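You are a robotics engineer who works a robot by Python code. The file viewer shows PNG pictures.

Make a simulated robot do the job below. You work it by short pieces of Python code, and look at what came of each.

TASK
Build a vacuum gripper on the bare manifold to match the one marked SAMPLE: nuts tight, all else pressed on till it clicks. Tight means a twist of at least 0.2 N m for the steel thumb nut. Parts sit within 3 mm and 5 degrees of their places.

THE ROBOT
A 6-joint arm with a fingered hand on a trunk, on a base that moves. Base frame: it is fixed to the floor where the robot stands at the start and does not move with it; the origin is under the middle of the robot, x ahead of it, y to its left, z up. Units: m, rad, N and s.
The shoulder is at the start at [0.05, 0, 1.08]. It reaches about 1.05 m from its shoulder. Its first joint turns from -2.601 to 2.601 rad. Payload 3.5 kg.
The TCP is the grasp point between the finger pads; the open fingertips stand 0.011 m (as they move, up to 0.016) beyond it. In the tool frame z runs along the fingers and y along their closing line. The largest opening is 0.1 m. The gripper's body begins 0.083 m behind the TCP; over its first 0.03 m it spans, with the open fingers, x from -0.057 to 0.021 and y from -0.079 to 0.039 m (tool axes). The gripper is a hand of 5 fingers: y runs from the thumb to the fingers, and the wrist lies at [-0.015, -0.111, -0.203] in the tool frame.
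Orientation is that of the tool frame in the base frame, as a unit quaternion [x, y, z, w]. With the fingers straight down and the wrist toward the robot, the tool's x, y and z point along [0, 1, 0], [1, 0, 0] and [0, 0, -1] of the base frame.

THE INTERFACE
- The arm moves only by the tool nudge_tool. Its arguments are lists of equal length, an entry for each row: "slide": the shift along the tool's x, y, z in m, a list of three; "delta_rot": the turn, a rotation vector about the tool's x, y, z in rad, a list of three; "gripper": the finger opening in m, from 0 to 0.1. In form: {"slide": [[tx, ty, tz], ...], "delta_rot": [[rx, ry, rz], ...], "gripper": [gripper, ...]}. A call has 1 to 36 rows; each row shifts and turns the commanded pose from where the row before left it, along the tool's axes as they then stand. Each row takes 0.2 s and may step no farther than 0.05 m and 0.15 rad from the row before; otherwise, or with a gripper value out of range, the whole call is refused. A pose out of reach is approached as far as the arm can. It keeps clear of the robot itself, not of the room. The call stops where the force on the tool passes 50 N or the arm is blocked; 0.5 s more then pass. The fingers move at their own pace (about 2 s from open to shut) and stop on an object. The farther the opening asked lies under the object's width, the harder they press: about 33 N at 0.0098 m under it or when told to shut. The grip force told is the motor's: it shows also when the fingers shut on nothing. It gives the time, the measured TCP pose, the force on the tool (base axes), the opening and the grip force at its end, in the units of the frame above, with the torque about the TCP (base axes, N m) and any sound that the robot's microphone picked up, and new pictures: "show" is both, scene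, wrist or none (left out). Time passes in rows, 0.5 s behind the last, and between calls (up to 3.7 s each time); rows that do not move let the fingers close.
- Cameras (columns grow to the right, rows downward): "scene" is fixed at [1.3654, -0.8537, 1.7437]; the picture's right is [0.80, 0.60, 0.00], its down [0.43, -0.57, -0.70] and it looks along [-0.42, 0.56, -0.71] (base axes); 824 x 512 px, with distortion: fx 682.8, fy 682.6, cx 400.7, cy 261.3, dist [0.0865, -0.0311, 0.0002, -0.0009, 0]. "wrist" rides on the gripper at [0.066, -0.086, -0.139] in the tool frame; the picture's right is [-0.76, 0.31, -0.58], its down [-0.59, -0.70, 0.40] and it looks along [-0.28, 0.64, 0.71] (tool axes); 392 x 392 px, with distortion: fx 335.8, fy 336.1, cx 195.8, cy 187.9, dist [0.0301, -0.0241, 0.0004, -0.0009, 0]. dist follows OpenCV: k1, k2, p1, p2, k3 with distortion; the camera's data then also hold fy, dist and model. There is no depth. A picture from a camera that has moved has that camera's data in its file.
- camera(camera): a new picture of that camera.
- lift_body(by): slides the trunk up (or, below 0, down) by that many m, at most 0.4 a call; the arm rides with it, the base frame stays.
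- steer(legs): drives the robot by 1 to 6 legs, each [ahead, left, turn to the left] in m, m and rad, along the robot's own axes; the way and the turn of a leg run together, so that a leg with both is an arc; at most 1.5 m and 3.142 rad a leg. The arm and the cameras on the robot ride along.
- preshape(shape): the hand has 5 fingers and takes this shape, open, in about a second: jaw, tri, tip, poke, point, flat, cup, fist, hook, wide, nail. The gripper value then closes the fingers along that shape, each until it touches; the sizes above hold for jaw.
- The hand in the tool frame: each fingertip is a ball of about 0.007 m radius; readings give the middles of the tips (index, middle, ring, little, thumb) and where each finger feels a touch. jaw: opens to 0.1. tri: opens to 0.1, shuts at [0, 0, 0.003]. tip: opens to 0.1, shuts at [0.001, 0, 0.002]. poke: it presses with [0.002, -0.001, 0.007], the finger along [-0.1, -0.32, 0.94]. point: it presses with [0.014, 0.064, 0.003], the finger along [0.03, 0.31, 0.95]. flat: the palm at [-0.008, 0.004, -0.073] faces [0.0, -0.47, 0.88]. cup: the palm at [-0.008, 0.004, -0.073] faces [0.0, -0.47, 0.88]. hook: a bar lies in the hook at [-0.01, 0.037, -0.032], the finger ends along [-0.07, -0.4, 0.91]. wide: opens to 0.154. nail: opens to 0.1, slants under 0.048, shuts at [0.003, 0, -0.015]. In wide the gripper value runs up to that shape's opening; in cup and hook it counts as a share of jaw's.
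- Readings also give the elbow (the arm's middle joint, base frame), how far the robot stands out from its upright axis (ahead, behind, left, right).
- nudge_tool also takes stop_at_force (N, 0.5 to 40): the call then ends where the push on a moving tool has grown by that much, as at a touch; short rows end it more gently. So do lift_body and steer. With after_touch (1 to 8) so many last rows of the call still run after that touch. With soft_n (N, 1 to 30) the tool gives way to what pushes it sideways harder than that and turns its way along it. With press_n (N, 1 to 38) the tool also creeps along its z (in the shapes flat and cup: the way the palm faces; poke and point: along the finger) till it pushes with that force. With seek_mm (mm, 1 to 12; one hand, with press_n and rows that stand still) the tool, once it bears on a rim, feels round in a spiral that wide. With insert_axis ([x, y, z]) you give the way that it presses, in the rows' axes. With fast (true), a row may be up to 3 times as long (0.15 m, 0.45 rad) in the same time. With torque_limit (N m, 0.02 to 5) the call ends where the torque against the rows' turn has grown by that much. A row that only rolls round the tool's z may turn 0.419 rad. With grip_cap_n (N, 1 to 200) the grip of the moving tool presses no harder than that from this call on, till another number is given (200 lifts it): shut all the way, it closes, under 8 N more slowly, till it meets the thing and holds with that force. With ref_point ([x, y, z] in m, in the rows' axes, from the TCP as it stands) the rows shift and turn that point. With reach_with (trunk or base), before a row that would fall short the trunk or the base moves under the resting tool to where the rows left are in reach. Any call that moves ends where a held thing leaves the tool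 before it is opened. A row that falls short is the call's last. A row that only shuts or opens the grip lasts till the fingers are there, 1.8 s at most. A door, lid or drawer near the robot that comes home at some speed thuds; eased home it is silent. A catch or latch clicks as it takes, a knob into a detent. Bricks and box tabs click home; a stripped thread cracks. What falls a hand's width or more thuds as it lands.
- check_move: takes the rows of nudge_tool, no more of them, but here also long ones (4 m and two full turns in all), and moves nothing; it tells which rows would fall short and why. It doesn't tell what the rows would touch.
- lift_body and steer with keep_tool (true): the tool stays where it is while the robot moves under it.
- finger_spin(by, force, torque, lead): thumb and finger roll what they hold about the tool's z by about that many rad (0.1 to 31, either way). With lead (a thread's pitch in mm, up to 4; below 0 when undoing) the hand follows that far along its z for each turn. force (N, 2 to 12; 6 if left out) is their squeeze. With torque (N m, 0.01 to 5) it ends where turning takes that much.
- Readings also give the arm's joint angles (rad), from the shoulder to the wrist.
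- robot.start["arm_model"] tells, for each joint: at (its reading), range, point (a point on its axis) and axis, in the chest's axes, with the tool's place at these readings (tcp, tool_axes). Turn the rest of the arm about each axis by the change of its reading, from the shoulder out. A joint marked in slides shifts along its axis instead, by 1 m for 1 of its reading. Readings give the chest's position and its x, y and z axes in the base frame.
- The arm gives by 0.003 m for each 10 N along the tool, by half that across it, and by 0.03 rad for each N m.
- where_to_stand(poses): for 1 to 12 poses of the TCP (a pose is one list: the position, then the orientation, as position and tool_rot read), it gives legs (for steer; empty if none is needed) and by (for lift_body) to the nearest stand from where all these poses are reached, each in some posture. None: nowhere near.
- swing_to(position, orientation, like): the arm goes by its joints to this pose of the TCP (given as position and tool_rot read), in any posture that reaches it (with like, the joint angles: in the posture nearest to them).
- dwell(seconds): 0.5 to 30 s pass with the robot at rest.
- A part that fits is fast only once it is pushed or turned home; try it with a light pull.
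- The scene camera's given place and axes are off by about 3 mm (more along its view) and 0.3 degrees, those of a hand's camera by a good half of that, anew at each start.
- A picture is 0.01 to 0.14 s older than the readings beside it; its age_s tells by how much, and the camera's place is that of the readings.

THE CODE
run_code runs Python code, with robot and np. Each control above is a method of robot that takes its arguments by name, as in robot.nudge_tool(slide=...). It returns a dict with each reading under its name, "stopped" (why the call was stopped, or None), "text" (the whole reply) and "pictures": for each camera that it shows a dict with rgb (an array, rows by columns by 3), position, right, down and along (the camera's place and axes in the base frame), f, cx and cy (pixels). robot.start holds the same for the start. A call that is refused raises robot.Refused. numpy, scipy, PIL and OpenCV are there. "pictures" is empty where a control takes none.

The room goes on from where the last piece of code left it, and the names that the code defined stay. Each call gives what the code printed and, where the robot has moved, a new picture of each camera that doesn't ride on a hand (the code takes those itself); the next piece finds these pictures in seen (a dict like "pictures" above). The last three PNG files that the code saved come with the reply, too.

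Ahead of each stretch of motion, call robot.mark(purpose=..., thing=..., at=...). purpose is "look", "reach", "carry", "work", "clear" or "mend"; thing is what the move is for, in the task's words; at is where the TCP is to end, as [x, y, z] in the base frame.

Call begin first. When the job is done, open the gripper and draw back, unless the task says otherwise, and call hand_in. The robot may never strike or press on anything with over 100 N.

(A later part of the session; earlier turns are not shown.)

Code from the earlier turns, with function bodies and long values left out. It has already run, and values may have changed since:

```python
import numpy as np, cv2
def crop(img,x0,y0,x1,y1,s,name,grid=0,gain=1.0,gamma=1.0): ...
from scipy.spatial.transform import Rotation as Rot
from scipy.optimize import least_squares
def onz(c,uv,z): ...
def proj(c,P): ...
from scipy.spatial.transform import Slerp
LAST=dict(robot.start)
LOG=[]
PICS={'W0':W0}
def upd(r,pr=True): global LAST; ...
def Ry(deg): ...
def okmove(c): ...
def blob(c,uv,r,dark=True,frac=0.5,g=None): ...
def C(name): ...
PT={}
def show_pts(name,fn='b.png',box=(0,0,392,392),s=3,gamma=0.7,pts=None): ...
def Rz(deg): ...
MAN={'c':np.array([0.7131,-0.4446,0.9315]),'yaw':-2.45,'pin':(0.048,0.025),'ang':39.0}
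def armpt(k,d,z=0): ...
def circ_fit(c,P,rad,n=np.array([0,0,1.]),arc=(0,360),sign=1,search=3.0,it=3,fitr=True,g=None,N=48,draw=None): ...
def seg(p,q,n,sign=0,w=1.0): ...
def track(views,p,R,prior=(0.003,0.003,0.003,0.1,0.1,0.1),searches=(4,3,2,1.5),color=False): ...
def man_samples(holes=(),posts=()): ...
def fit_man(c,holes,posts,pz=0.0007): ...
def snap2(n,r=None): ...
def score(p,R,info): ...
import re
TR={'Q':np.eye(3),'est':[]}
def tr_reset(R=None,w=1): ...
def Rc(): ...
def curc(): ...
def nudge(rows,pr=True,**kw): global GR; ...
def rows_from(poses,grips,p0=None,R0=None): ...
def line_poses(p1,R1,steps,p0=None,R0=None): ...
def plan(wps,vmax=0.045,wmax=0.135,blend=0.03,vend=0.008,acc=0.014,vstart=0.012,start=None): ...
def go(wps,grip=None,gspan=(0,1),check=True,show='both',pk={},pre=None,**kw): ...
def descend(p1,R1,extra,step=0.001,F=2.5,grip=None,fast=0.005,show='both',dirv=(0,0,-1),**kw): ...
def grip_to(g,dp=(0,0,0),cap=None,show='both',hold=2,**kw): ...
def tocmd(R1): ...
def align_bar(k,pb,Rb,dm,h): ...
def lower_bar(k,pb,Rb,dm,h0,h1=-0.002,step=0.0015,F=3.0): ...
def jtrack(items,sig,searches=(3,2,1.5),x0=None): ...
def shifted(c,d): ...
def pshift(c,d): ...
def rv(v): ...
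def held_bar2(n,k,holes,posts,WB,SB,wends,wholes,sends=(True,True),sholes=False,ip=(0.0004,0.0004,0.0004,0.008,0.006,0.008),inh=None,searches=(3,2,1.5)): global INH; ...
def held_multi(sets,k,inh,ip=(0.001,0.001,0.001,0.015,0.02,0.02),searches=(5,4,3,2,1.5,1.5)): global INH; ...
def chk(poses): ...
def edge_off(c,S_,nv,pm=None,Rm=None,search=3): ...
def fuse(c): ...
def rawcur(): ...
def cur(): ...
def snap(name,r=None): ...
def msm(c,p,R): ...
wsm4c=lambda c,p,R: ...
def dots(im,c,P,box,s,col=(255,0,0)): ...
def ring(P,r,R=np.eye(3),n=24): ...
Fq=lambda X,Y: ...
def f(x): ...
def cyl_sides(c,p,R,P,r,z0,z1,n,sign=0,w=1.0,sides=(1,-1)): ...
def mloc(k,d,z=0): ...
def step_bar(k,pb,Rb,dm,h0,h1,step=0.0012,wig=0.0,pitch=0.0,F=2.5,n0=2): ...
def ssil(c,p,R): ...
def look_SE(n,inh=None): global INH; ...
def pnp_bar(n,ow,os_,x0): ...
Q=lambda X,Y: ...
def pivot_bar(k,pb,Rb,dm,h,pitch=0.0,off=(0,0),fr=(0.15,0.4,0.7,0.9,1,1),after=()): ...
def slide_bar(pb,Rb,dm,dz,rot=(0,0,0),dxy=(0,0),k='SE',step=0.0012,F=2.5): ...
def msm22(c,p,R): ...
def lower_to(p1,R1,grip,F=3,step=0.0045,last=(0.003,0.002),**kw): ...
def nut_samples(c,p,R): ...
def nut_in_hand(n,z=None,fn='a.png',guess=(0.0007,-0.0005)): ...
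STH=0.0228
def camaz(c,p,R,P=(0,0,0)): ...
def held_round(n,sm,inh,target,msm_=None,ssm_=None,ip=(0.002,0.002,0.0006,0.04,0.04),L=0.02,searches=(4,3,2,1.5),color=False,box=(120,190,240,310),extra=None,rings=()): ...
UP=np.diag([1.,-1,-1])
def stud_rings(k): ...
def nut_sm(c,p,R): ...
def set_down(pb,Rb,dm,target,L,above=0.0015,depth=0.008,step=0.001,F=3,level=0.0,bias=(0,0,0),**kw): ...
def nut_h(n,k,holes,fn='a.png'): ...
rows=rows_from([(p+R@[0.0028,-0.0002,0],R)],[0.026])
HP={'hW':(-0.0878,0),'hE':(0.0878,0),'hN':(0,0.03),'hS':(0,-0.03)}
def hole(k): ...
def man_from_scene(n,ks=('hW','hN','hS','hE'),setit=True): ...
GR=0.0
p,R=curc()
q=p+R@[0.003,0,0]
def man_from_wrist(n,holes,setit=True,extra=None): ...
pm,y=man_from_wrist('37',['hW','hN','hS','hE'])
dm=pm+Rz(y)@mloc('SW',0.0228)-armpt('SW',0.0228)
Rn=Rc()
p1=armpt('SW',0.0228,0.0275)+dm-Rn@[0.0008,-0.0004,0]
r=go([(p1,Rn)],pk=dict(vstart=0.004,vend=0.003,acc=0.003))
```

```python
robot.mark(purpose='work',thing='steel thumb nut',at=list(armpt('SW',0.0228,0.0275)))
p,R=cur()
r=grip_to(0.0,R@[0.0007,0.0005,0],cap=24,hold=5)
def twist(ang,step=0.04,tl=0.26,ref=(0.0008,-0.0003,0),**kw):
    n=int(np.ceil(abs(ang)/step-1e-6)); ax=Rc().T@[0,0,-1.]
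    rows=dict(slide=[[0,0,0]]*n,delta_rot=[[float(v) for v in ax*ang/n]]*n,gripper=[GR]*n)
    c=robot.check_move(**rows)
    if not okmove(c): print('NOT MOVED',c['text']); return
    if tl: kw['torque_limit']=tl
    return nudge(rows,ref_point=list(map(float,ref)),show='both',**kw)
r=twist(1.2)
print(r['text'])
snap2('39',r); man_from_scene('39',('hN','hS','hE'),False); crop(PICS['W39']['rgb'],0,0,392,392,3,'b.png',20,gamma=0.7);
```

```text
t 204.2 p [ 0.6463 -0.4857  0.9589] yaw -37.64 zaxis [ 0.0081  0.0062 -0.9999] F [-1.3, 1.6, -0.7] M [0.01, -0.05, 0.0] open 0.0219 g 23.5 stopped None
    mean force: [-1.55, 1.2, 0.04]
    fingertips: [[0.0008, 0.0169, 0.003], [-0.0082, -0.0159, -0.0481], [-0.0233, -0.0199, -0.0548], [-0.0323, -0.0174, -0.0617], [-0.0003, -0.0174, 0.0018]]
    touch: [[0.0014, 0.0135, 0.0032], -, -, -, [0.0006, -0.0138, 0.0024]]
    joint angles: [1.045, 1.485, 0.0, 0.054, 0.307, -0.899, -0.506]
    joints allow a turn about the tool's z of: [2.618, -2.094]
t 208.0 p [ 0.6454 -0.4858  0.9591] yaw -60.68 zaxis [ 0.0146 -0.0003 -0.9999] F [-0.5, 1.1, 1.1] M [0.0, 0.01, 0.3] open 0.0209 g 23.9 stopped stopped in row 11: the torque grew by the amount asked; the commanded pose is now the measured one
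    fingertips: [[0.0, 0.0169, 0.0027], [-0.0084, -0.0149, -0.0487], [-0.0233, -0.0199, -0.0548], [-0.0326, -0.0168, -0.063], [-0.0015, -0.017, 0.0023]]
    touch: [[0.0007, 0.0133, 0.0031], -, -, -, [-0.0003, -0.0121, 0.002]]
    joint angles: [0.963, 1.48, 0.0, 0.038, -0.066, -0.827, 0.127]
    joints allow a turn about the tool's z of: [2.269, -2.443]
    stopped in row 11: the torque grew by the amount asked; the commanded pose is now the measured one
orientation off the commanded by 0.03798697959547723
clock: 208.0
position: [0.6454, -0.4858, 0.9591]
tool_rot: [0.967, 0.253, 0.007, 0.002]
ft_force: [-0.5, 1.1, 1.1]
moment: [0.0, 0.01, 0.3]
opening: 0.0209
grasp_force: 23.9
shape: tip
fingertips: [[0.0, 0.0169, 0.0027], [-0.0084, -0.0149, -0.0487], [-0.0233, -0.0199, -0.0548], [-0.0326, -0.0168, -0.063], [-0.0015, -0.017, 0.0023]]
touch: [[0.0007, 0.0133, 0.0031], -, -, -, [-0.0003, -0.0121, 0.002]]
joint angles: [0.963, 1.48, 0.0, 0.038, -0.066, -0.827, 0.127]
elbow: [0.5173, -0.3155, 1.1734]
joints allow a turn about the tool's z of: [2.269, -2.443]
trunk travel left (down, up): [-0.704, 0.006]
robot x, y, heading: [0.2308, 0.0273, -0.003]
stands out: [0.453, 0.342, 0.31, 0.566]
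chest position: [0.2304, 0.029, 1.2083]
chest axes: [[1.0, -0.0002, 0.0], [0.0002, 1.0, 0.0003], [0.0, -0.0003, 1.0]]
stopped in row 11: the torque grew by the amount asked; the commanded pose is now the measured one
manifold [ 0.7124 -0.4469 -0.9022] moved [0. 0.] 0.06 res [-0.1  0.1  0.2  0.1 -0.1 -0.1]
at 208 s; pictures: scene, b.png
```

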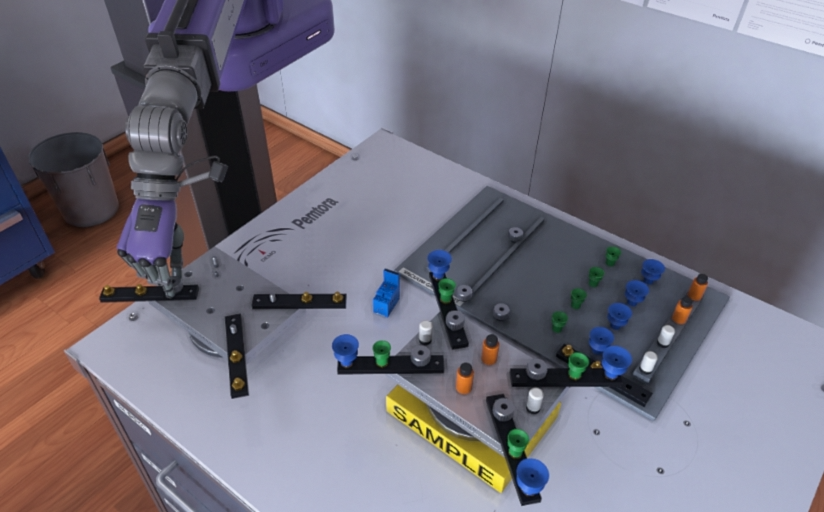

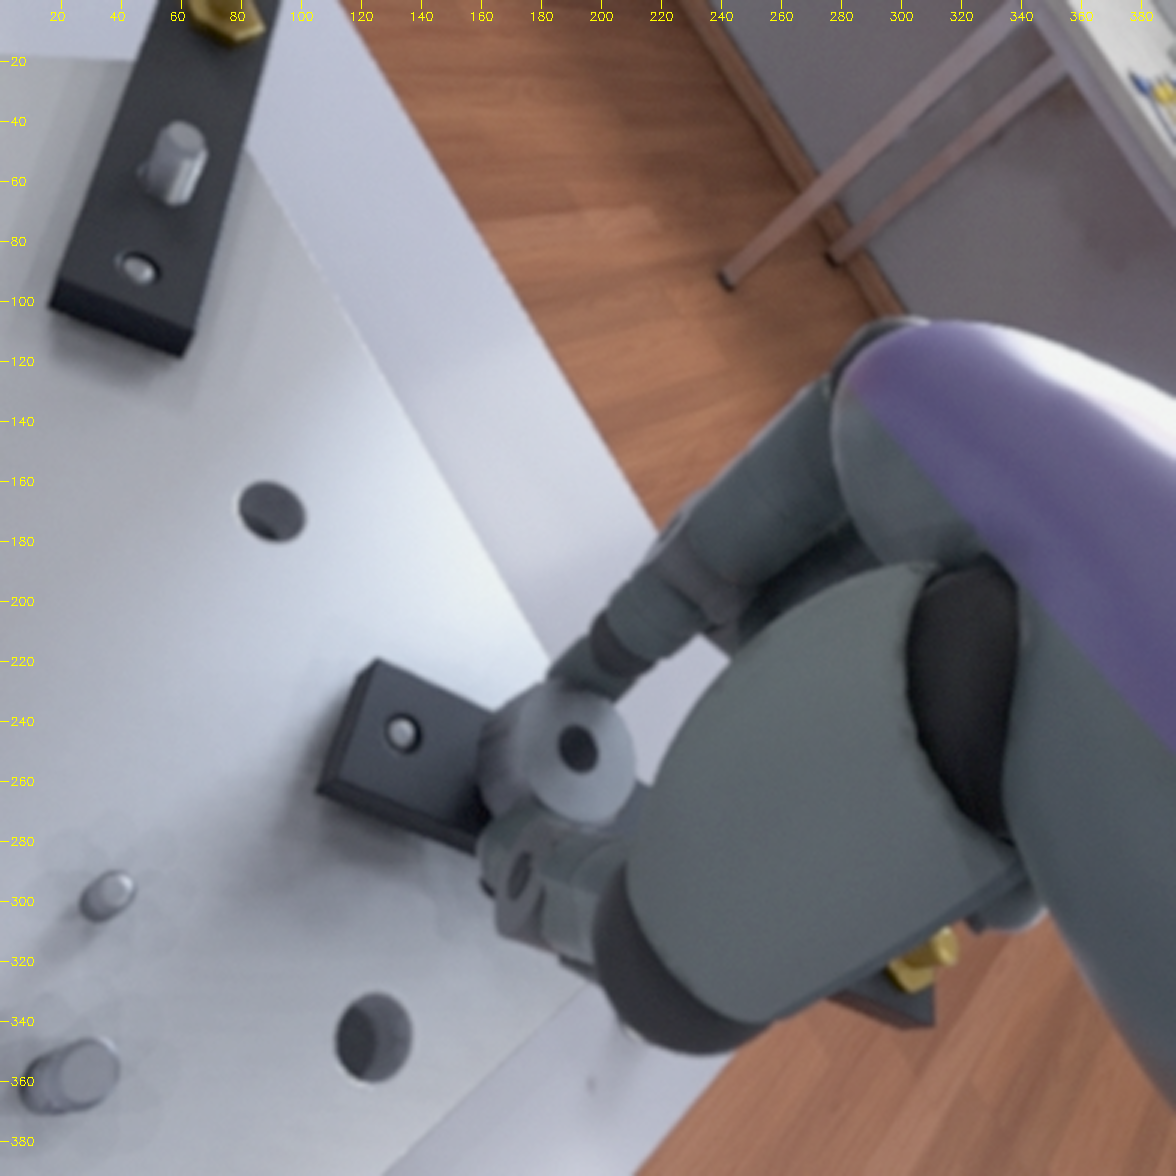

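```python
nut_h('39','SW',['hW','hS'],'b.png')
def nudge(rows,pr=True,**kw):
    global GR
    r=robot.nudge_tool(**rows,**kw); n=len(rows['slide']); st=r['stopped']
    if st:
        m=re.search(r'row (\d+)',st); n=int(m.group(1)) if m else n
    for d in rows['delta_rot'][:n]: TR['Q']=TR['Q']@Rot.from_rotvec(d).as_matrix()
    GR=rows['gripper'][min(n,len(rows['gripper']))-1]
    upd(r,pr); R=cur()[1]; e=Rot.from_matrix(R@Rc().T).magnitude()
    if (st and 'now the measured' in st) or e>0.03: tr_reset()
    elif np.linalg.norm(r['ft_force'])<3 and np.linalg.norm(r['moment'])<0.1: TR['est'].append(R@TR['Q'].T)
    return r
tr_reset()
def release(g,thing,up=0.035):
    p,R=curc(); robot.mark(purpose='clear',thing=thing,at=list(map(float,p+[0,0,up])))
    return grip_to(g,hold=0,show='none')
r=release(0.037,'steel thumb nut')
def to_hover(P,Rg,thing,via,h=0.028,grip=None,up=0.04,**kw):
    p,R=curc(); P=np.array(P,float); robot.mark(purpose='reach',thing=thing,at=list(map(float,P)))
    return go([(p+[0,0,up],R)]+via+[(P+[0,0,h+0.04],Rg),(P+[0,0,h],Rg)],grip=grip,pk=dict(vstart=0.008,vend=0.006,acc=0.013),**kw)
Rg=Ry(-88); pg=PT['n2']+[0,0,-0.0024]-Rg@[0.0008,-0.0004,0]
r=to_hover(pg,Rg,'steel thumb nut',[((0.85,-0.2,1.02),Ry(-75))])
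snap2('40',r)
def find_nut(n,k):
    c=C(PICS['W'+n]); P,rad,e=circ_fit(c,PT[k],0.0041,search=5,it=4); print('nut seen at',P,'off',np.round((P-PT[k])*1000,1),'r %.2f e %.2f'%(rad*1000,e)); return P
Pn=find_nut('40','n2'); show_pts('W40','a.png')
```

```text
nut top over plate 30.70 mm, off axis 0.33, r 4.06 e 0.08 in tool [ 0.5  0.4 -3.8]
t 209.6 p [ 0.6453 -0.4855  0.9591] yaw -61.04 zaxis [ 0.0146 -0.0004 -0.9999] F [0.6, -0.2, -0.7] M [0.01, -0.02, 0.0] open 0.041 g 0.0 stopped None
    mean force: [-0.34, -0.12, 0.33]
    fingertips: [[0.0011, 0.0267, 0.0034], [-0.0099, -0.0125, -0.0343], [-0.0236, -0.0168, -0.0425], [-0.0331, -0.0152, -0.0504], [-0.0001, -0.0269, 0.0033]]
    joint angles: [0.962, 1.48, 0.0, 0.038, -0.073, -0.829, 0.141]
    joints allow a turn about the tool's z of: [2.269, -2.443]
t 214.4 p [ 0.984  -0.0016  0.9253] yaw -87.94 zaxis [-0.0041  0.0039 -1.    ] F [-0.5, 0.9, -0.5] M [0.01, -0.01, 0.03] open 0.0392 g 0.2 stopped None
    fingertips: [[-0.0004, 0.0261, 0.0041], [-0.0098, -0.0116, -0.0327], [-0.0248, -0.0162, -0.0417], [-0.0329, -0.0169, -0.0489], [-0.0001, -0.0269, 0.0033]]
    joint angles: [-0.113, 1.456, 0.0, 0.213, -0.639, -1.527, 1.7]
    joints allow a turn about the tool's z of: [0.873, -4.014]
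nut seen at [ 0.9833 -0.0021  0.8994] off [ 0.  -0.5  0. ] r 4.12 e 0.09
at 214 s; pictures: scene, b.png, a.png
```

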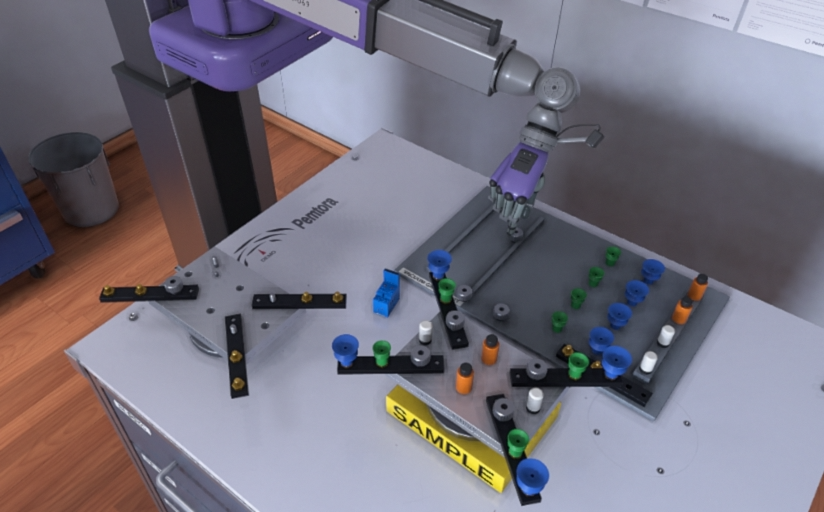

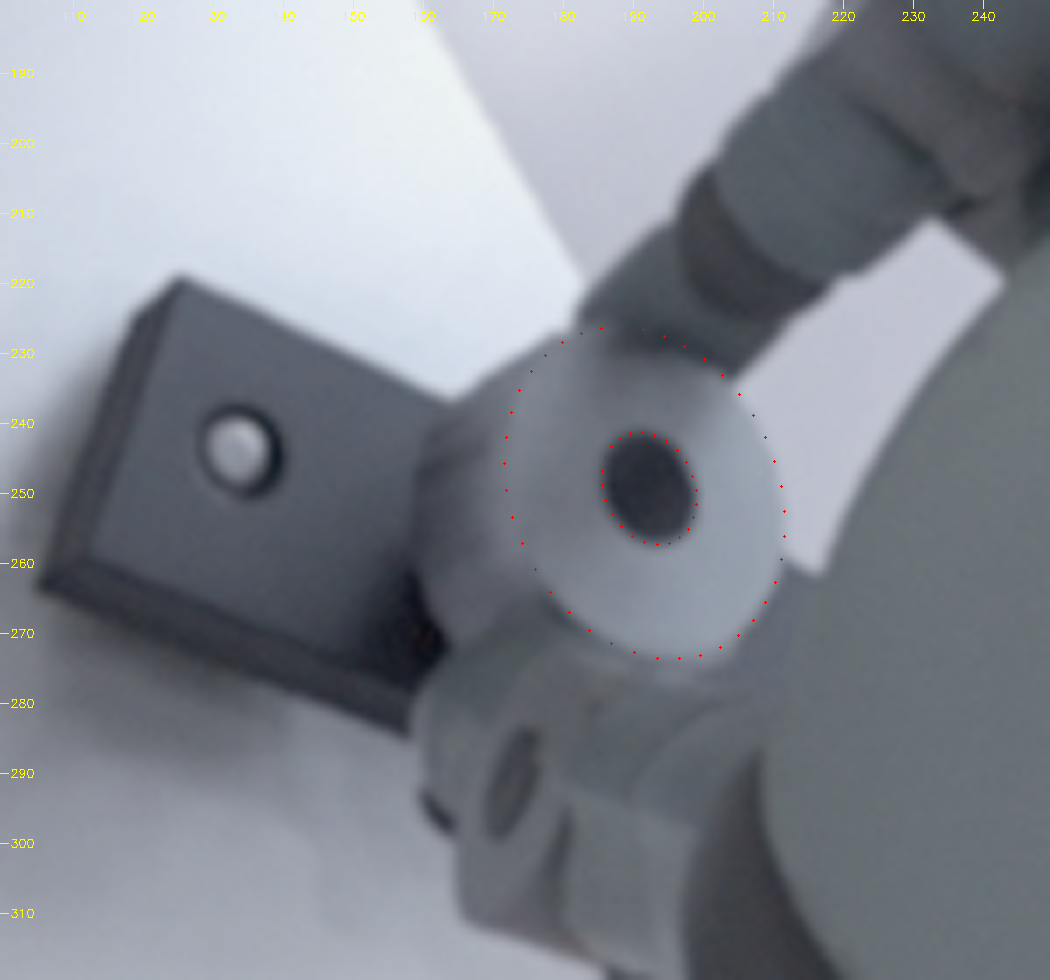

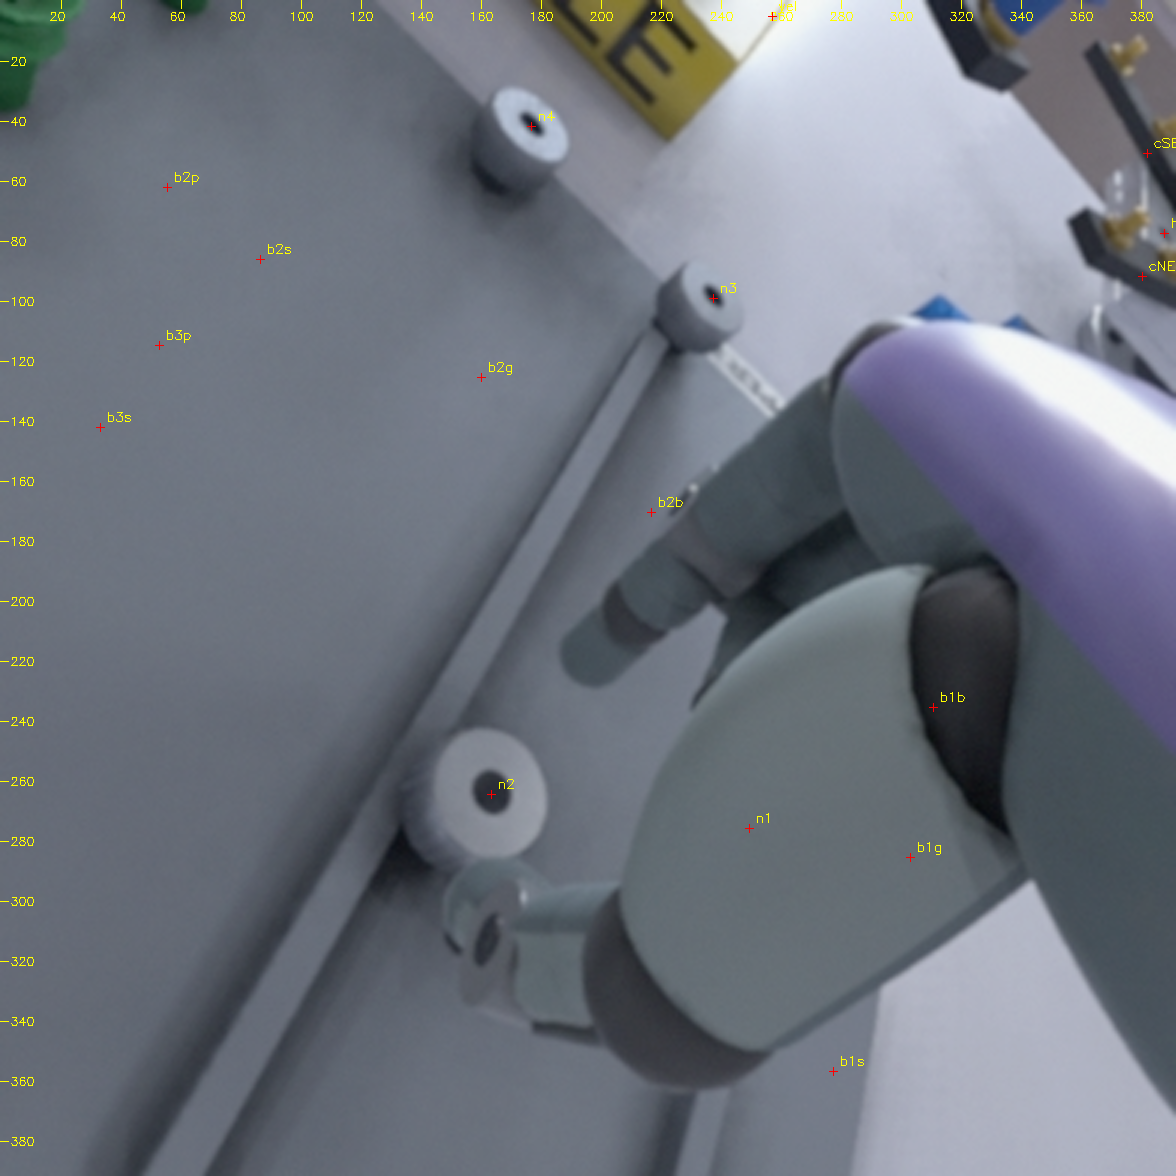

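```python
def pick(p1,R1,cap,hold=5,pre=None,steps=None):
    p0,R0=curc(); p1=np.array(p1,float); h=p0[2]-p1[2]
    if steps is None:
        n=max(3,int(np.ceil(h/0.008))+1); w=np.sin(np.linspace(0.5,np.pi-0.35,n)); steps=np.cumsum(w)/w.sum()
    n=len(steps); k=max(1,n//2); sl=Slerp([0,1],Rot.from_matrix([R0,R1])); poses=[]; gs=[]; g1=GR if pre is None else pre
    for i,s_ in enumerate(steps):
        a=min(1,(i+1)/k); q=p0+(p1-p0)*a; q[2]=p0[2]-h*s_; poses.append((q,sl(a).as_matrix())); gs.append(g1)
    poses+=[poses[-1]]*(2+hold); gs+=[g1]+[0.0]*(1+hold)
    rows=rows_from(poses,gs); c=robot.check_move(**rows)
    if not okmove(c): print('NOT MOVED',c['text']); raise RuntimeError
    return nudge(rows,grip_cap_n=cap,show='both')
Rg=Rc(); pg=Pn+[0,0,-0.0026]-cur()[1]@[0.0004,0,0]
r=pick(pg,Rg,15,hold=3)
snap2('41',r); zt=-(PT['n2'][2]-cur()[0][2]); print(zt); NH=(nut_in_hand('41',zt),UP)
man_from_scene('41')
```

```text
t 218.0 p [ 0.9824 -0.0028  0.8972] yaw -87.94 zaxis [-0.0041  0.0039 -1.    ] F [-0.1, -1.2, 0.1] M [-0.02, 0.0, -0.02] open 0.022 g 14.8 stopped None
    mean force: [-0.05, -0.04, -0.02]
    fingertips: [[0.0021, 0.0183, 0.0045], [-0.0085, -0.0168, -0.0452], [-0.0224, -0.0209, -0.0524], [-0.0306, -0.0173, -0.0624], [0.0003, -0.0151, 0.0026]]
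    touch: [[0.0007, 0.0153, 0.004], -, -, -, [0.0008, -0.0097, 0.0024]]
    joint angles: [-0.112, 1.417, 0.0, 0.216, -0.641, -1.496, 1.723]
    joints allow a turn about the tool's z of: [1.047, -4.014]
-0.0024012313196675183
hole [ 1.58  2.61 -2.4 ] r 4.10 e 0.15 rim [ 1.47  2.57 -2.4 ] r 11.69 e 0.28
manifold [ 0.7124 -0.4466 -0.9741] moved [-0.   0.3] -0.02 res [ 0.   0.  -0.  -0.   0.2  0.1 -0.2 -0. ]
at 218 s; pictures: scene, a.png
```

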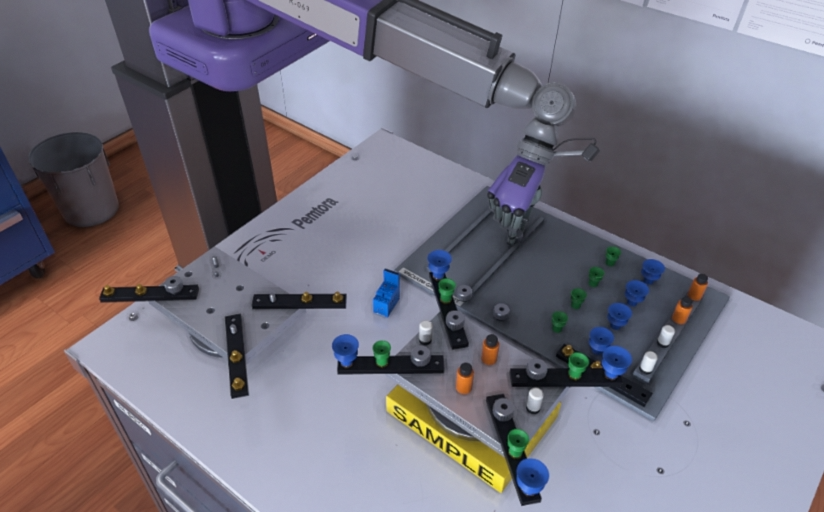

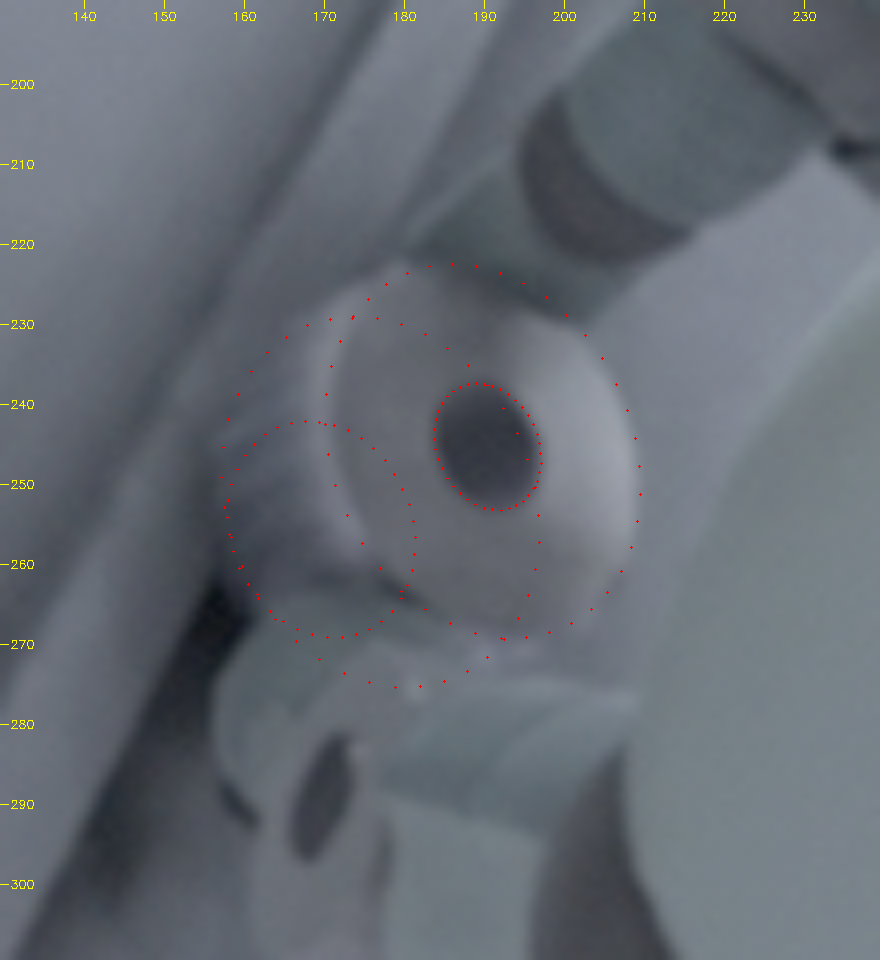

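```python
NL=0.0207
def carry_to(target,R1,inh,L,thing,via,gap=0.005,up=0.06,top=0.045,**kw):
    p1=np.array(target)+[0,0,gap]-R1@(inh[0]+inh[1]@[0,0,-L]); p,R=curc()
    robot.mark(purpose='carry',thing=thing,at=list(map(float,p1-[0,0,gap])))
    last=np.array(via[-1][0]) if via else p; d=(last-p1)[:2]; d=d/np.linalg.norm(d)*0.03
    return go([(p+[0,0,up],R)]+via+[(p1+[d[0],d[1],top],R1),(p1+[0,0,top*0.4],R1),(p1,R1)],pk=dict(vstart=0.005,vend=0.005,acc=0.012,blend=0.025),**kw)
r=carry_to(armpt('SE',0.0228,STH),Ry(-48),NH,NL,'steel thumb nut',[((0.87,-0.2,1.02),Ry(-68))])
snap2('42',r); show_pts('W42','c.png',pts={k:hole(k) for k in HP})
def plate_E(y0,y1): return seg((0.105,y0,0),(0.105,y1,0),14,w=0.7)
mSE=lambda c,p,R:man_samples(['hE'])(c,p,R)+plate_E(-0.03,0.04)
pb,Rb,dm,NH=held_round('42',nut_sm,NH,armpt('SE',0.0228,STH),mSE,rings=stud_rings('SE'),L=NL,searches=(6,5,4,3,2,1.5),ip=(0.003,0.003,0.0006,0.04,0.04))
```

```text
t 222.8 p [ 0.7739 -0.4855  0.9788] yaw -47.91 zaxis [ 0.004  -0.0049 -1.    ] F [0.0, -0.7, 0.1] M [-0.02, 0.02, -0.03] open 0.0219 g 15.3 stopped None
    fingertips: [[0.0021, 0.0183, 0.0045], [-0.0072, -0.0158, -0.0493], [-0.022, -0.0197, -0.0546], [-0.0327, -0.0172, -0.0636], [0.001, -0.0149, 0.0018]]
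    touch: [[0.0012, 0.0142, 0.0038], -, -, -, [0.0017, -0.0095, 0.0028]]
    joint angles: [0.824, 1.525, 0.0, 0.122, -0.01, -0.876, 0.016]
    joints allow a turn about the tool's z of: [2.269, -2.269]
hand offset [0.6 0.  0.1] in hand [ 2.3  2.3 -2.3] tilt in hand [1.  1.6 0. ] sd [ 0.3  0.4  0.6 27.9 23.3]
lower end - target mm [0.23 1.91 5.45] axis [-0.012 -0.029  1.   ]
at 223 s; pictures: scene, c.png, a.png, b.png
```

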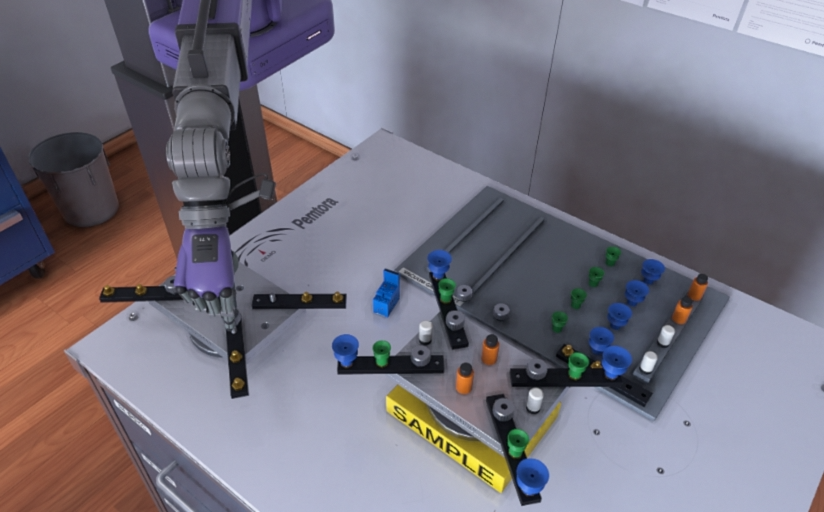

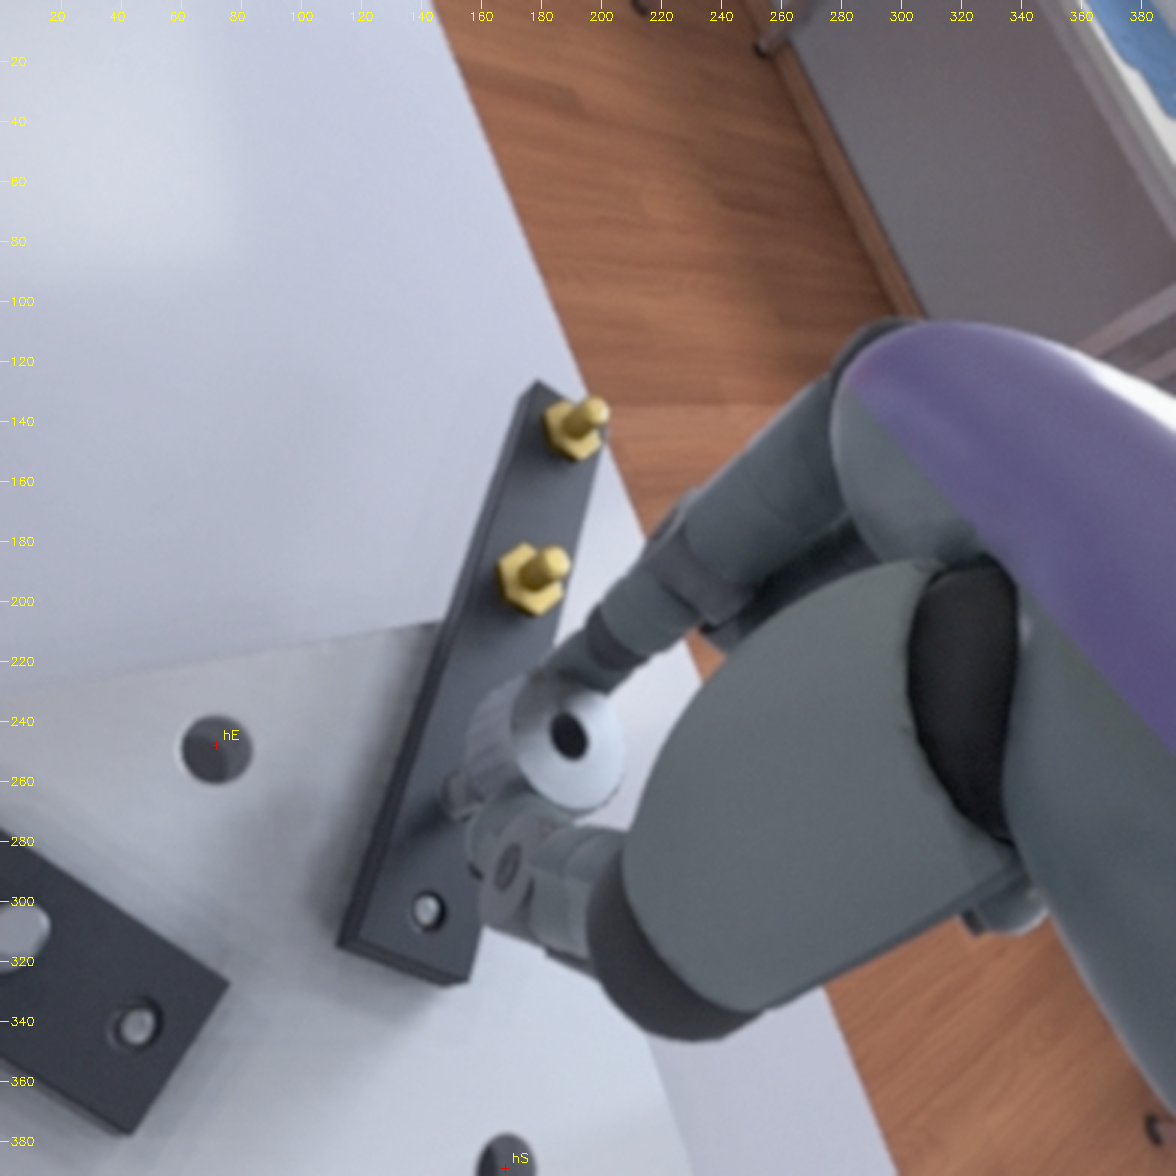

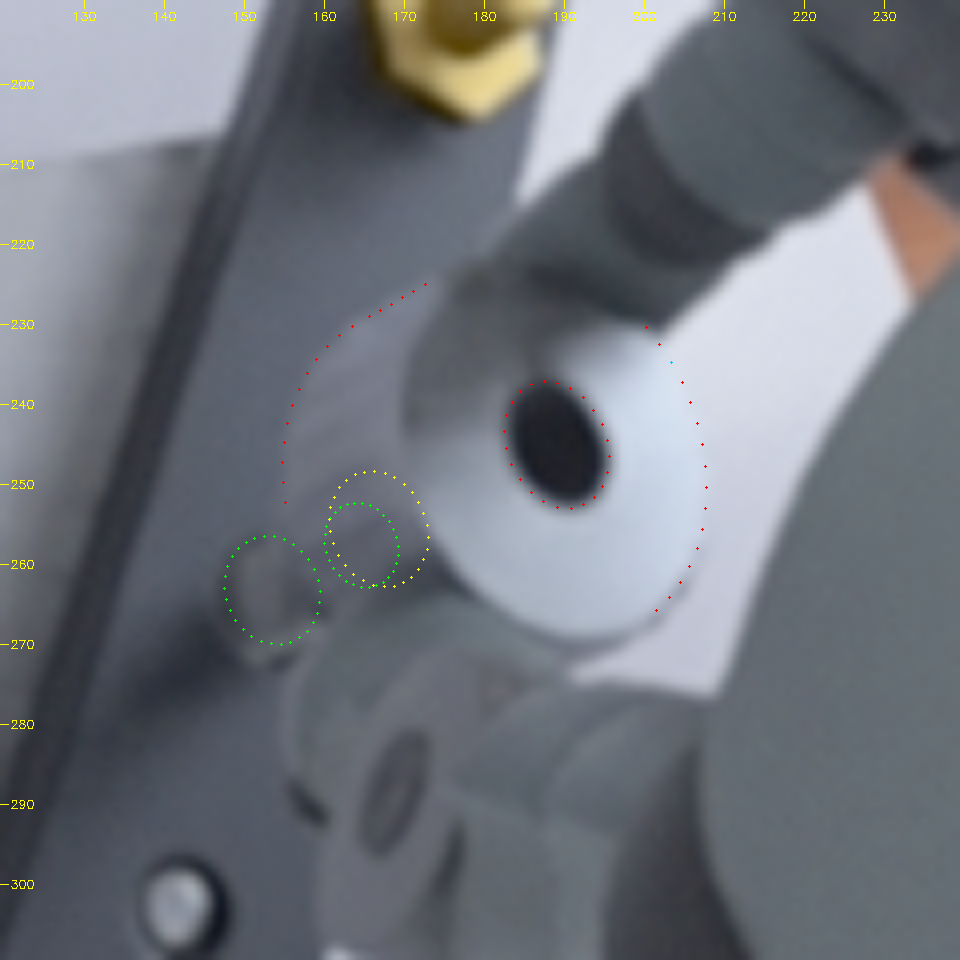

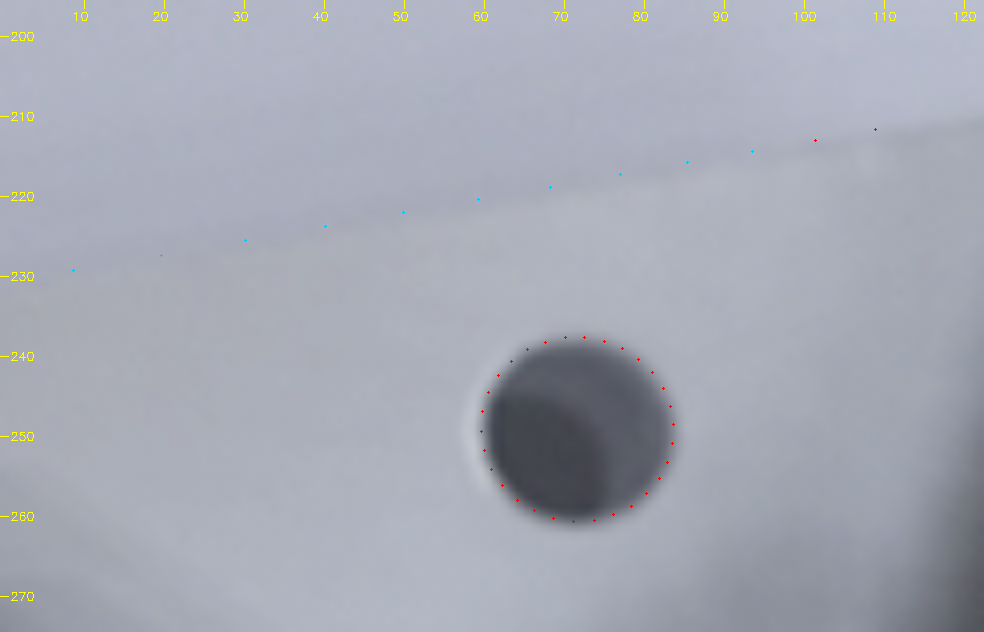

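```python
import inspect
print(cur(), GR, pb, dm, NH)
print(MAN)
```

```text
(array([ 0.774 , -0.486 ,  0.9787]), array([[ 0.7426,  0.6697,  0.0035],
       [ 0.6697, -0.7426, -0.0038],
       [ 0.0001,  0.0052, -1.    ]])) 0.0 [ 0.7779 -0.4862  0.9811] [-0.0006 -0.     -0.0001] (array([ 0.0023,  0.0023, -0.0023]), array([[ 0.9996, -0.0003, -0.0284],
       [ 0.0003, -0.9998,  0.0182],
       [-0.0284, -0.0182, -0.9994]]))
{'c': array([ 0.7124, -0.4466,  0.9321]), 'yaw': np.float64(-0.9740869316687005), 'pin': (0.0485, 0.0255), 'ang': 39.0}
at 223 s; pictures: none, as the robot has not moved
```

```python
tg=armpt('SE',0.0228,STH)
robot.mark(purpose='carry',thing='steel thumb nut',at=[float(tg[0]),float(tg[1]),0.9665])
r=set_down(pb,Rb,dm,tg,NL,bias=(0,0.0003,0))
snap2('43',r)
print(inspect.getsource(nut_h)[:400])
h,q=nut_h('43','SE',['hE'])
```

```text
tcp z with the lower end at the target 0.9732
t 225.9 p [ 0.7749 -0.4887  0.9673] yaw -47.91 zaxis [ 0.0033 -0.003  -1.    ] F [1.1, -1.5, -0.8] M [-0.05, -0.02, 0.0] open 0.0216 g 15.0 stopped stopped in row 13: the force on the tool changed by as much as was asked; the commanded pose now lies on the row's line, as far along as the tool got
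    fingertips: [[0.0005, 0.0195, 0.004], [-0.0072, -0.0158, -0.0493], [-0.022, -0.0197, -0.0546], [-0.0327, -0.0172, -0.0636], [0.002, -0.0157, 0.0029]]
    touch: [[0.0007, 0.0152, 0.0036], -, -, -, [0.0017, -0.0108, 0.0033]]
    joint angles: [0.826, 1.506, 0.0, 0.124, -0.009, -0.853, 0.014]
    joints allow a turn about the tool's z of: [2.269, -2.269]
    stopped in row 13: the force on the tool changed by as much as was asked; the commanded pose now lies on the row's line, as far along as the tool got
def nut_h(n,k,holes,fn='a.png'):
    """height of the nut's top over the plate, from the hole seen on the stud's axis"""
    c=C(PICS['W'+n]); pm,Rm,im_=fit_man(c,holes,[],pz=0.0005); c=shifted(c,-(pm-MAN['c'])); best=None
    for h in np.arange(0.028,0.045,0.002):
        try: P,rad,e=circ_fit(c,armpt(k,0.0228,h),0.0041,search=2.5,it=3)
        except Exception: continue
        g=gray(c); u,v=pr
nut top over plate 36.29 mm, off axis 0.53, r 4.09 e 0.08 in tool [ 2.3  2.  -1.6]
at 226 s; pictures: scene, a.png
```

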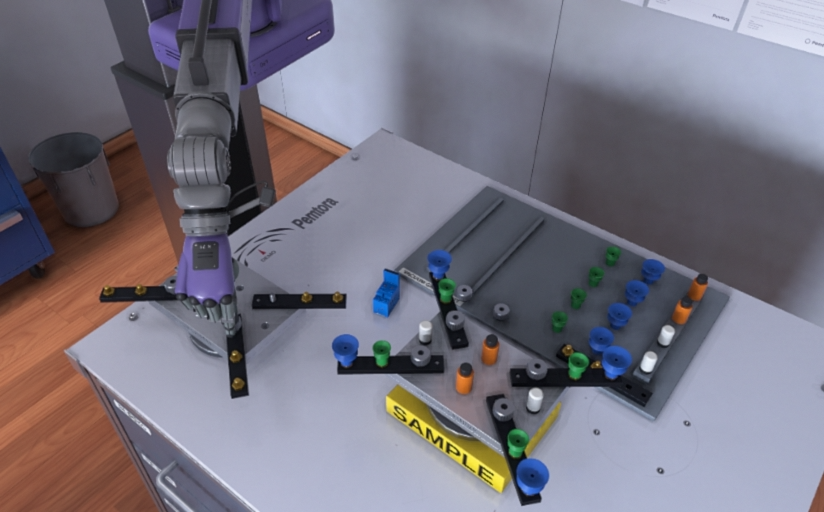

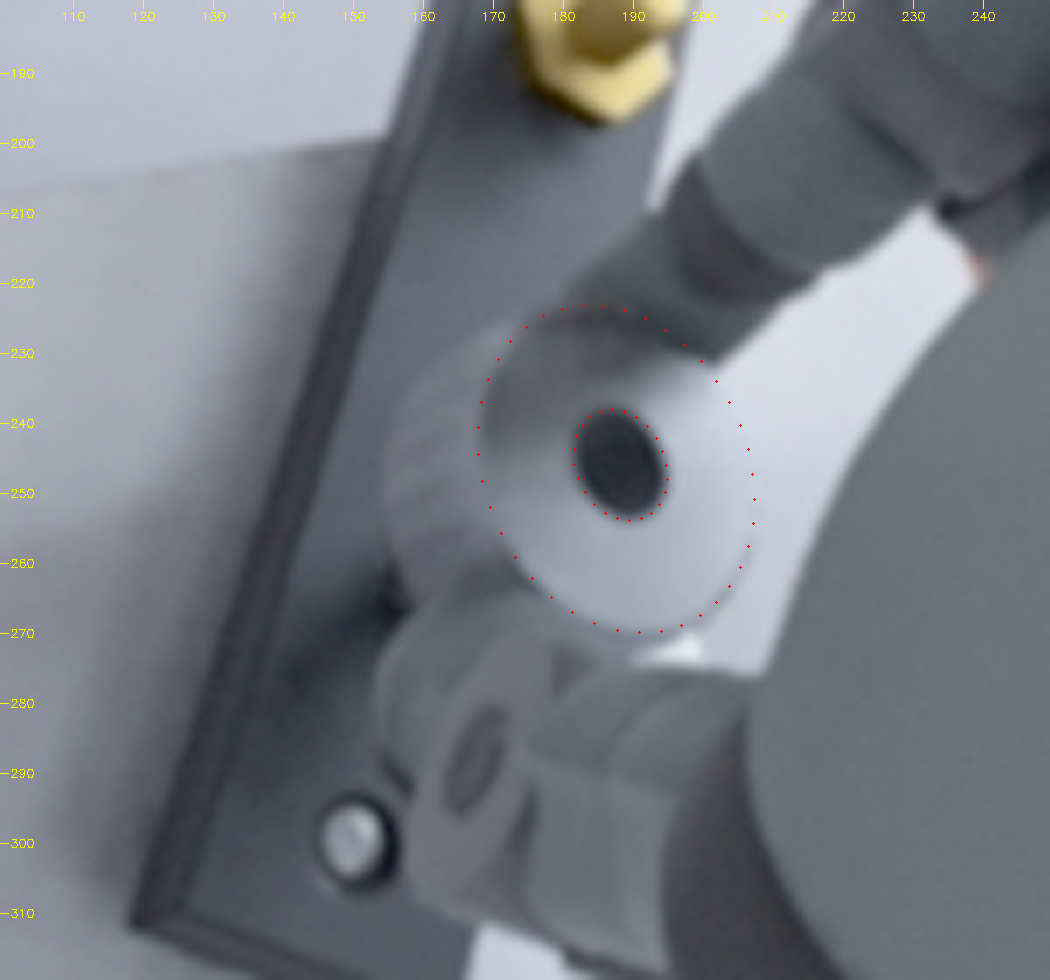

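```python
for l in LOG[-16:]:
    print(l.get('clock'),np.round(l['position'],4),l['ft_force'],l['moment'],l['opening'],l['grasp_force'],str(l['stopped'])[:150])
    for s in l['text'].split('\n'):
        if s.startswith(('fingertips','touch')) or 'roll' in s or 'stroke' in s: print('      ',s[:260])
```

```text
97.7 [ 0.924  -0.0322  0.8975] [-0.6, -0.4, -0.1] [0.01, 0.02, 0.0] 0.0192 15.6 None
       fingertips: [[0.0018, 0.0169, 0.0041], [-0.0075, -0.0154, -0.0423], [-0.0234, -0.019, -0.0494], [-0.0315, -0.018, -0.0591], [0.0, -0.0171, 0.0012]]
       touch: [[0.0012, 0.0135, 0.0036], -, -, -, [0.0011, -0.0129, 0.0026]]
102.6 [ 0.6442 -0.483   0.9792] [-0.5, -0.8, -0.4] [-0.04, -0.02, -0.05] 0.0186 15.1 None
       fingertips: [[0.0018, 0.0169, 0.0041], [-0.0081, -0.0155, -0.0487], [-0.0228, -0.0193, -0.0551], [-0.0326, -0.0165, -0.0614], [0.0023, -0.0179, 0.0033]]
       touch: [[0.0016, 0.013, 0.0037], -, -, -, [0.0034, -0.0137, 0.0025]]
105.2 [ 0.6442 -0.4836  0.9663] [1.5, -1.1, 0.1] [-0.05, 0.0, -0.01] 0.0222 14.9 stopped in row 11: the force on the tool changed by as much as was asked; the commanded pose now lies on the row's line, as far along as the tool got
       fingertips: [[0.0014, 0.0169, 0.0038], [-0.0081, -0.0155, -0.0487], [-0.0228, -0.0193, -0.0551], [-0.0326, -0.0165, -0.0614], [0.003, -0.0178, 0.0029]]
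       touch: [[0.0012, 0.0132, 0.003], -, -, -, [0.0027, -0.0122, 0.0033]]
106.1 [ 0.6445 -0.4836  0.9659] [2.7, 2.2, 2.2] [-0.02, -0.02, 0.02] 0.0218 15.1 None
       fingertips: [[0.001, 0.0165, 0.0037], [-0.0081, -0.0155, -0.0487], [-0.0228, -0.0193, -0.0551], [-0.0326, -0.0165, -0.0614], [0.0021, -0.0185, 0.0038]]
       touch: [[0.0015, 0.0129, 0.0036], -, -, -, [0.0018, -0.0127, 0.0031]]
126.6 [ 0.643  -0.484   0.9621] [0.6, 0.9, -0.3] [0.01, -0.02, 0.0] 0.024 0.1 None
       fingertips: [[0.0089, 0.0202, 0.0037], [-0.0096, -0.0133, -0.037], [-0.0239, -0.0174, -0.044], [-0.0332, -0.0172, -0.0542], [-0.0073, -0.0205, 0.0034]]
       fingers rolled: 6.336
       strokes: 10
127.2 [ 0.6448 -0.4806  0.9644] [-0.1, 0.6, -0.5] [0.01, 0.01, 0.0] 0.0243 0.0 None
       fingertips: [[0.0002, 0.0193, 0.004], [-0.0088, -0.0127, -0.0331], [-0.0237, -0.0166, -0.0416], [-0.0334, -0.0159, -0.0492], [-0.0002, -0.0213, 0.0026]]
198.6 [ 0.6558 -0.4748  0.9596] [4.9, 6.4, -0.3] [0.01, -0.02, -0.01] 0.0002 9.2 the grip shut on nothing
       fingertips: [[0.0031, 0.0038, 0.0013], [-0.0077, -0.0168, -0.0469], [-0.0237, -0.0182, -0.0532], [-0.0318, -0.0166, -0.0619], [0.0048, -0.007, 0.0022]]
       touch: [[0.0, 0.001, 0.0007], -, -, -, [0.0001, -0.0046, 0.0023]]
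       fingers rolled: 17.069
       strokes: 23
200.3 [ 0.6576 -0.4767  0.961 ] [-0.1, 0.2, 0.6] [0.03, 0.02, 0.02] 0.0317 0.0 None
       fingertips: [[-0.0001, 0.0256, 0.0041], [-0.0077, -0.012, -0.0324], [-0.0237, -0.0169, -0.0414], [-0.0328, -0.0163, -0.0492], [0.0004, -0.0273, 0.003]]
201.5 [ 0.6459 -0.4858  0.959 ] [-0.7, 0.4, 1.0] [0.02, 0.02, -0.02] 0.0316 0.0 None
       fingertips: [[-0.0001, 0.0256, 0.0041], [-0.0077, -0.012, -0.0324], [-0.0237, -0.0169, -0.0414], [-0.0328, -0.0163, -0.0492], [-0.0004, -0.0261, 0.0035]]
204.2 [ 0.6463 -0.4857  0.9589] [-1.3, 1.6, -0.7] [0.01, -0.05, 0.0] 0.0219 23.5 None
       fingertips: [[0.0008, 0.0169, 0.003], [-0.0082, -0.0159, -0.0481], [-0.0233, -0.0199, -0.0548], [-0.0323, -0.0174, -0.0617], [-0.0003, -0.0174, 0.0018]]
       touch: [[0.0014, 0.0135, 0.0032], -, -, -, [0.0006, -0.0138, 0.0024]]
208.0 [ 0.6454 -0.4858  0.9591] [-0.5, 1.1, 1.1] [0.0, 0.01, 0.3] 0.0209 23.9 stopped in row 11: the torque grew by the amount asked; the commanded pose is now the measured one
       fingertips: [[0.0, 0.0169, 0.0027], [-0.0084, -0.0149, -0.0487], [-0.0233, -0.0199, -0.0548], [-0.0326, -0.0168, -0.063], [-0.0015, -0.017, 0.0023]]
       touch: [[0.0007, 0.0133, 0.0031], -, -, -, [-0.0003, -0.0121, 0.002]]
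209.6 [ 0.6453 -0.4855  0.9591] [0.6, -0.2, -0.7] [0.01, -0.02, 0.0] 0.041 0.0 None
       fingertips: [[0.0011, 0.0267, 0.0034], [-0.0099, -0.0125, -0.0343], [-0.0236, -0.0168, -0.0425], [-0.0331, -0.0152, -0.0504], [-0.0001, -0.0269, 0.0033]]
214.4 [ 0.984  -0.0016  0.9253] [-0.5, 0.9, -0.5] [0.01, -0.01, 0.03] 0.0392 0.2 None
       fingertips: [[-0.0004, 0.0261, 0.0041], [-0.0098, -0.0116, -0.0327], [-0.0248, -0.0162, -0.0417], [-0.0329, -0.0169, -0.0489], [-0.0001, -0.0269, 0.0033]]
218.0 [ 0.9824 -0.0028  0.8972] [-0.1, -1.2, 0.1] [-0.02, 0.0, -0.02] 0.022 14.8 None
       fingertips: [[0.0021, 0.0183, 0.0045], [-0.0085, -0.0168, -0.0452], [-0.0224, -0.0209, -0.0524], [-0.0306, -0.0173, -0.0624], [0.0003, -0.0151, 0.0026]]
       touch: [[0.0007, 0.0153, 0.004], -, -, -, [0.0008, -0.0097, 0.0024]]
222.8 [ 0.7739 -0.4855  0.9788] [0.0, -0.7, 0.1] [-0.02, 0.02, -0.03] 0.0219 15.3 None
       fingertips: [[0.0021, 0.0183, 0.0045], [-0.0072, -0.0158, -0.0493], [-0.022, -0.0197, -0.0546], [-0.0327, -0.0172, -0.0636], [0.001, -0.0149, 0.0018]]
       touch: [[0.0012, 0.0142, 0.0038], -, -, -, [0.0017, -0.0095, 0.0028]]
225.9 [ 0.7749 -0.4887  0.9673] [1.1, -1.5, -0.8] [-0.05, -0.02, 0.0] 0.0216 15.0 stopped in row 13: the force on the tool changed by as much as was asked; the commanded pose now lies on the row's line, as far along as the tool got
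       fingertips: [[0.0005, 0.0195, 0.004], [-0.0072, -0.0158, -0.0493], [-0.022, -0.0197, -0.0546], [-0.0327, -0.0172, -0.0636], [0.002, -0.0157, 0.0029]]
       touch: [[0.0007, 0.0152, 0.0036], -, -, -, [0.0017, -0.0108, 0.0033]]
at 226 s; pictures: none, as the robot has not moved
```

```python
n='43'; c=C(PICS['W'+n]); pm,Rm,im_=fit_man(c,['hE'],[],pz=0.0005); print('man off',(pm-MAN['c'])*1000)
p,R=PICS['W'+n]['tcp']-(pm-MAN['c']),PICS['W'+n]['Rt']
q=R.T@(armpt('SE',0.0228,0.036)-p); print('stud axis in tool',q*1000)
d=(q+np.array([0.0023,0.002,-0.0016]))/2-np.array([0.0005,-0.0003,-0.003]); d[2]=0.001; print('shift',d*1000)
robot.mark(purpose='work',thing='steel thumb nut',at=[float(v) for v in armpt('SE',0.0228,0.0277)])
p0,R0=curc()
r=nudge(rows_from([(p0,R0),(p0+R0@d,R0)],[0.031,0.031]),show='wrist')
snap2('44',r); h,q=nut_h('44','SE',['hE'])
```

```text
man off [ 0.1427 -0.4608 -0.0678]
stud axis in tool [ 2.7115  2.3519 -1.3047]
shift [2.0057 2.476  1.    ]
t 227.6 p [ 0.7778 -0.4888  0.9661] yaw -47.91 zaxis [ 0.0026 -0.0011 -1.    ] F [0.3, -0.1, -0.7] M [0.02, 0.02, 0.01] open 0.031 g 0.1 stopped None
    fingertips: [[0.0003, 0.0229, 0.0036], [-0.0091, -0.0129, -0.0387], [-0.0231, -0.0167, -0.0441], [-0.0324, -0.0156, -0.0515], [0.0013, -0.023, 0.0019]]
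    joint angles: [0.822, 1.504, 0.0, 0.127, -0.01, -0.855, 0.017]
    joints allow a turn about the tool's z of: [2.269, -2.269]
nut top over plate 36.43 mm, off axis 0.46, r 4.10 e 0.09 in tool [ 0.2 -0.4 -2.1]
at 228 s; pictures: scene, a.png
```

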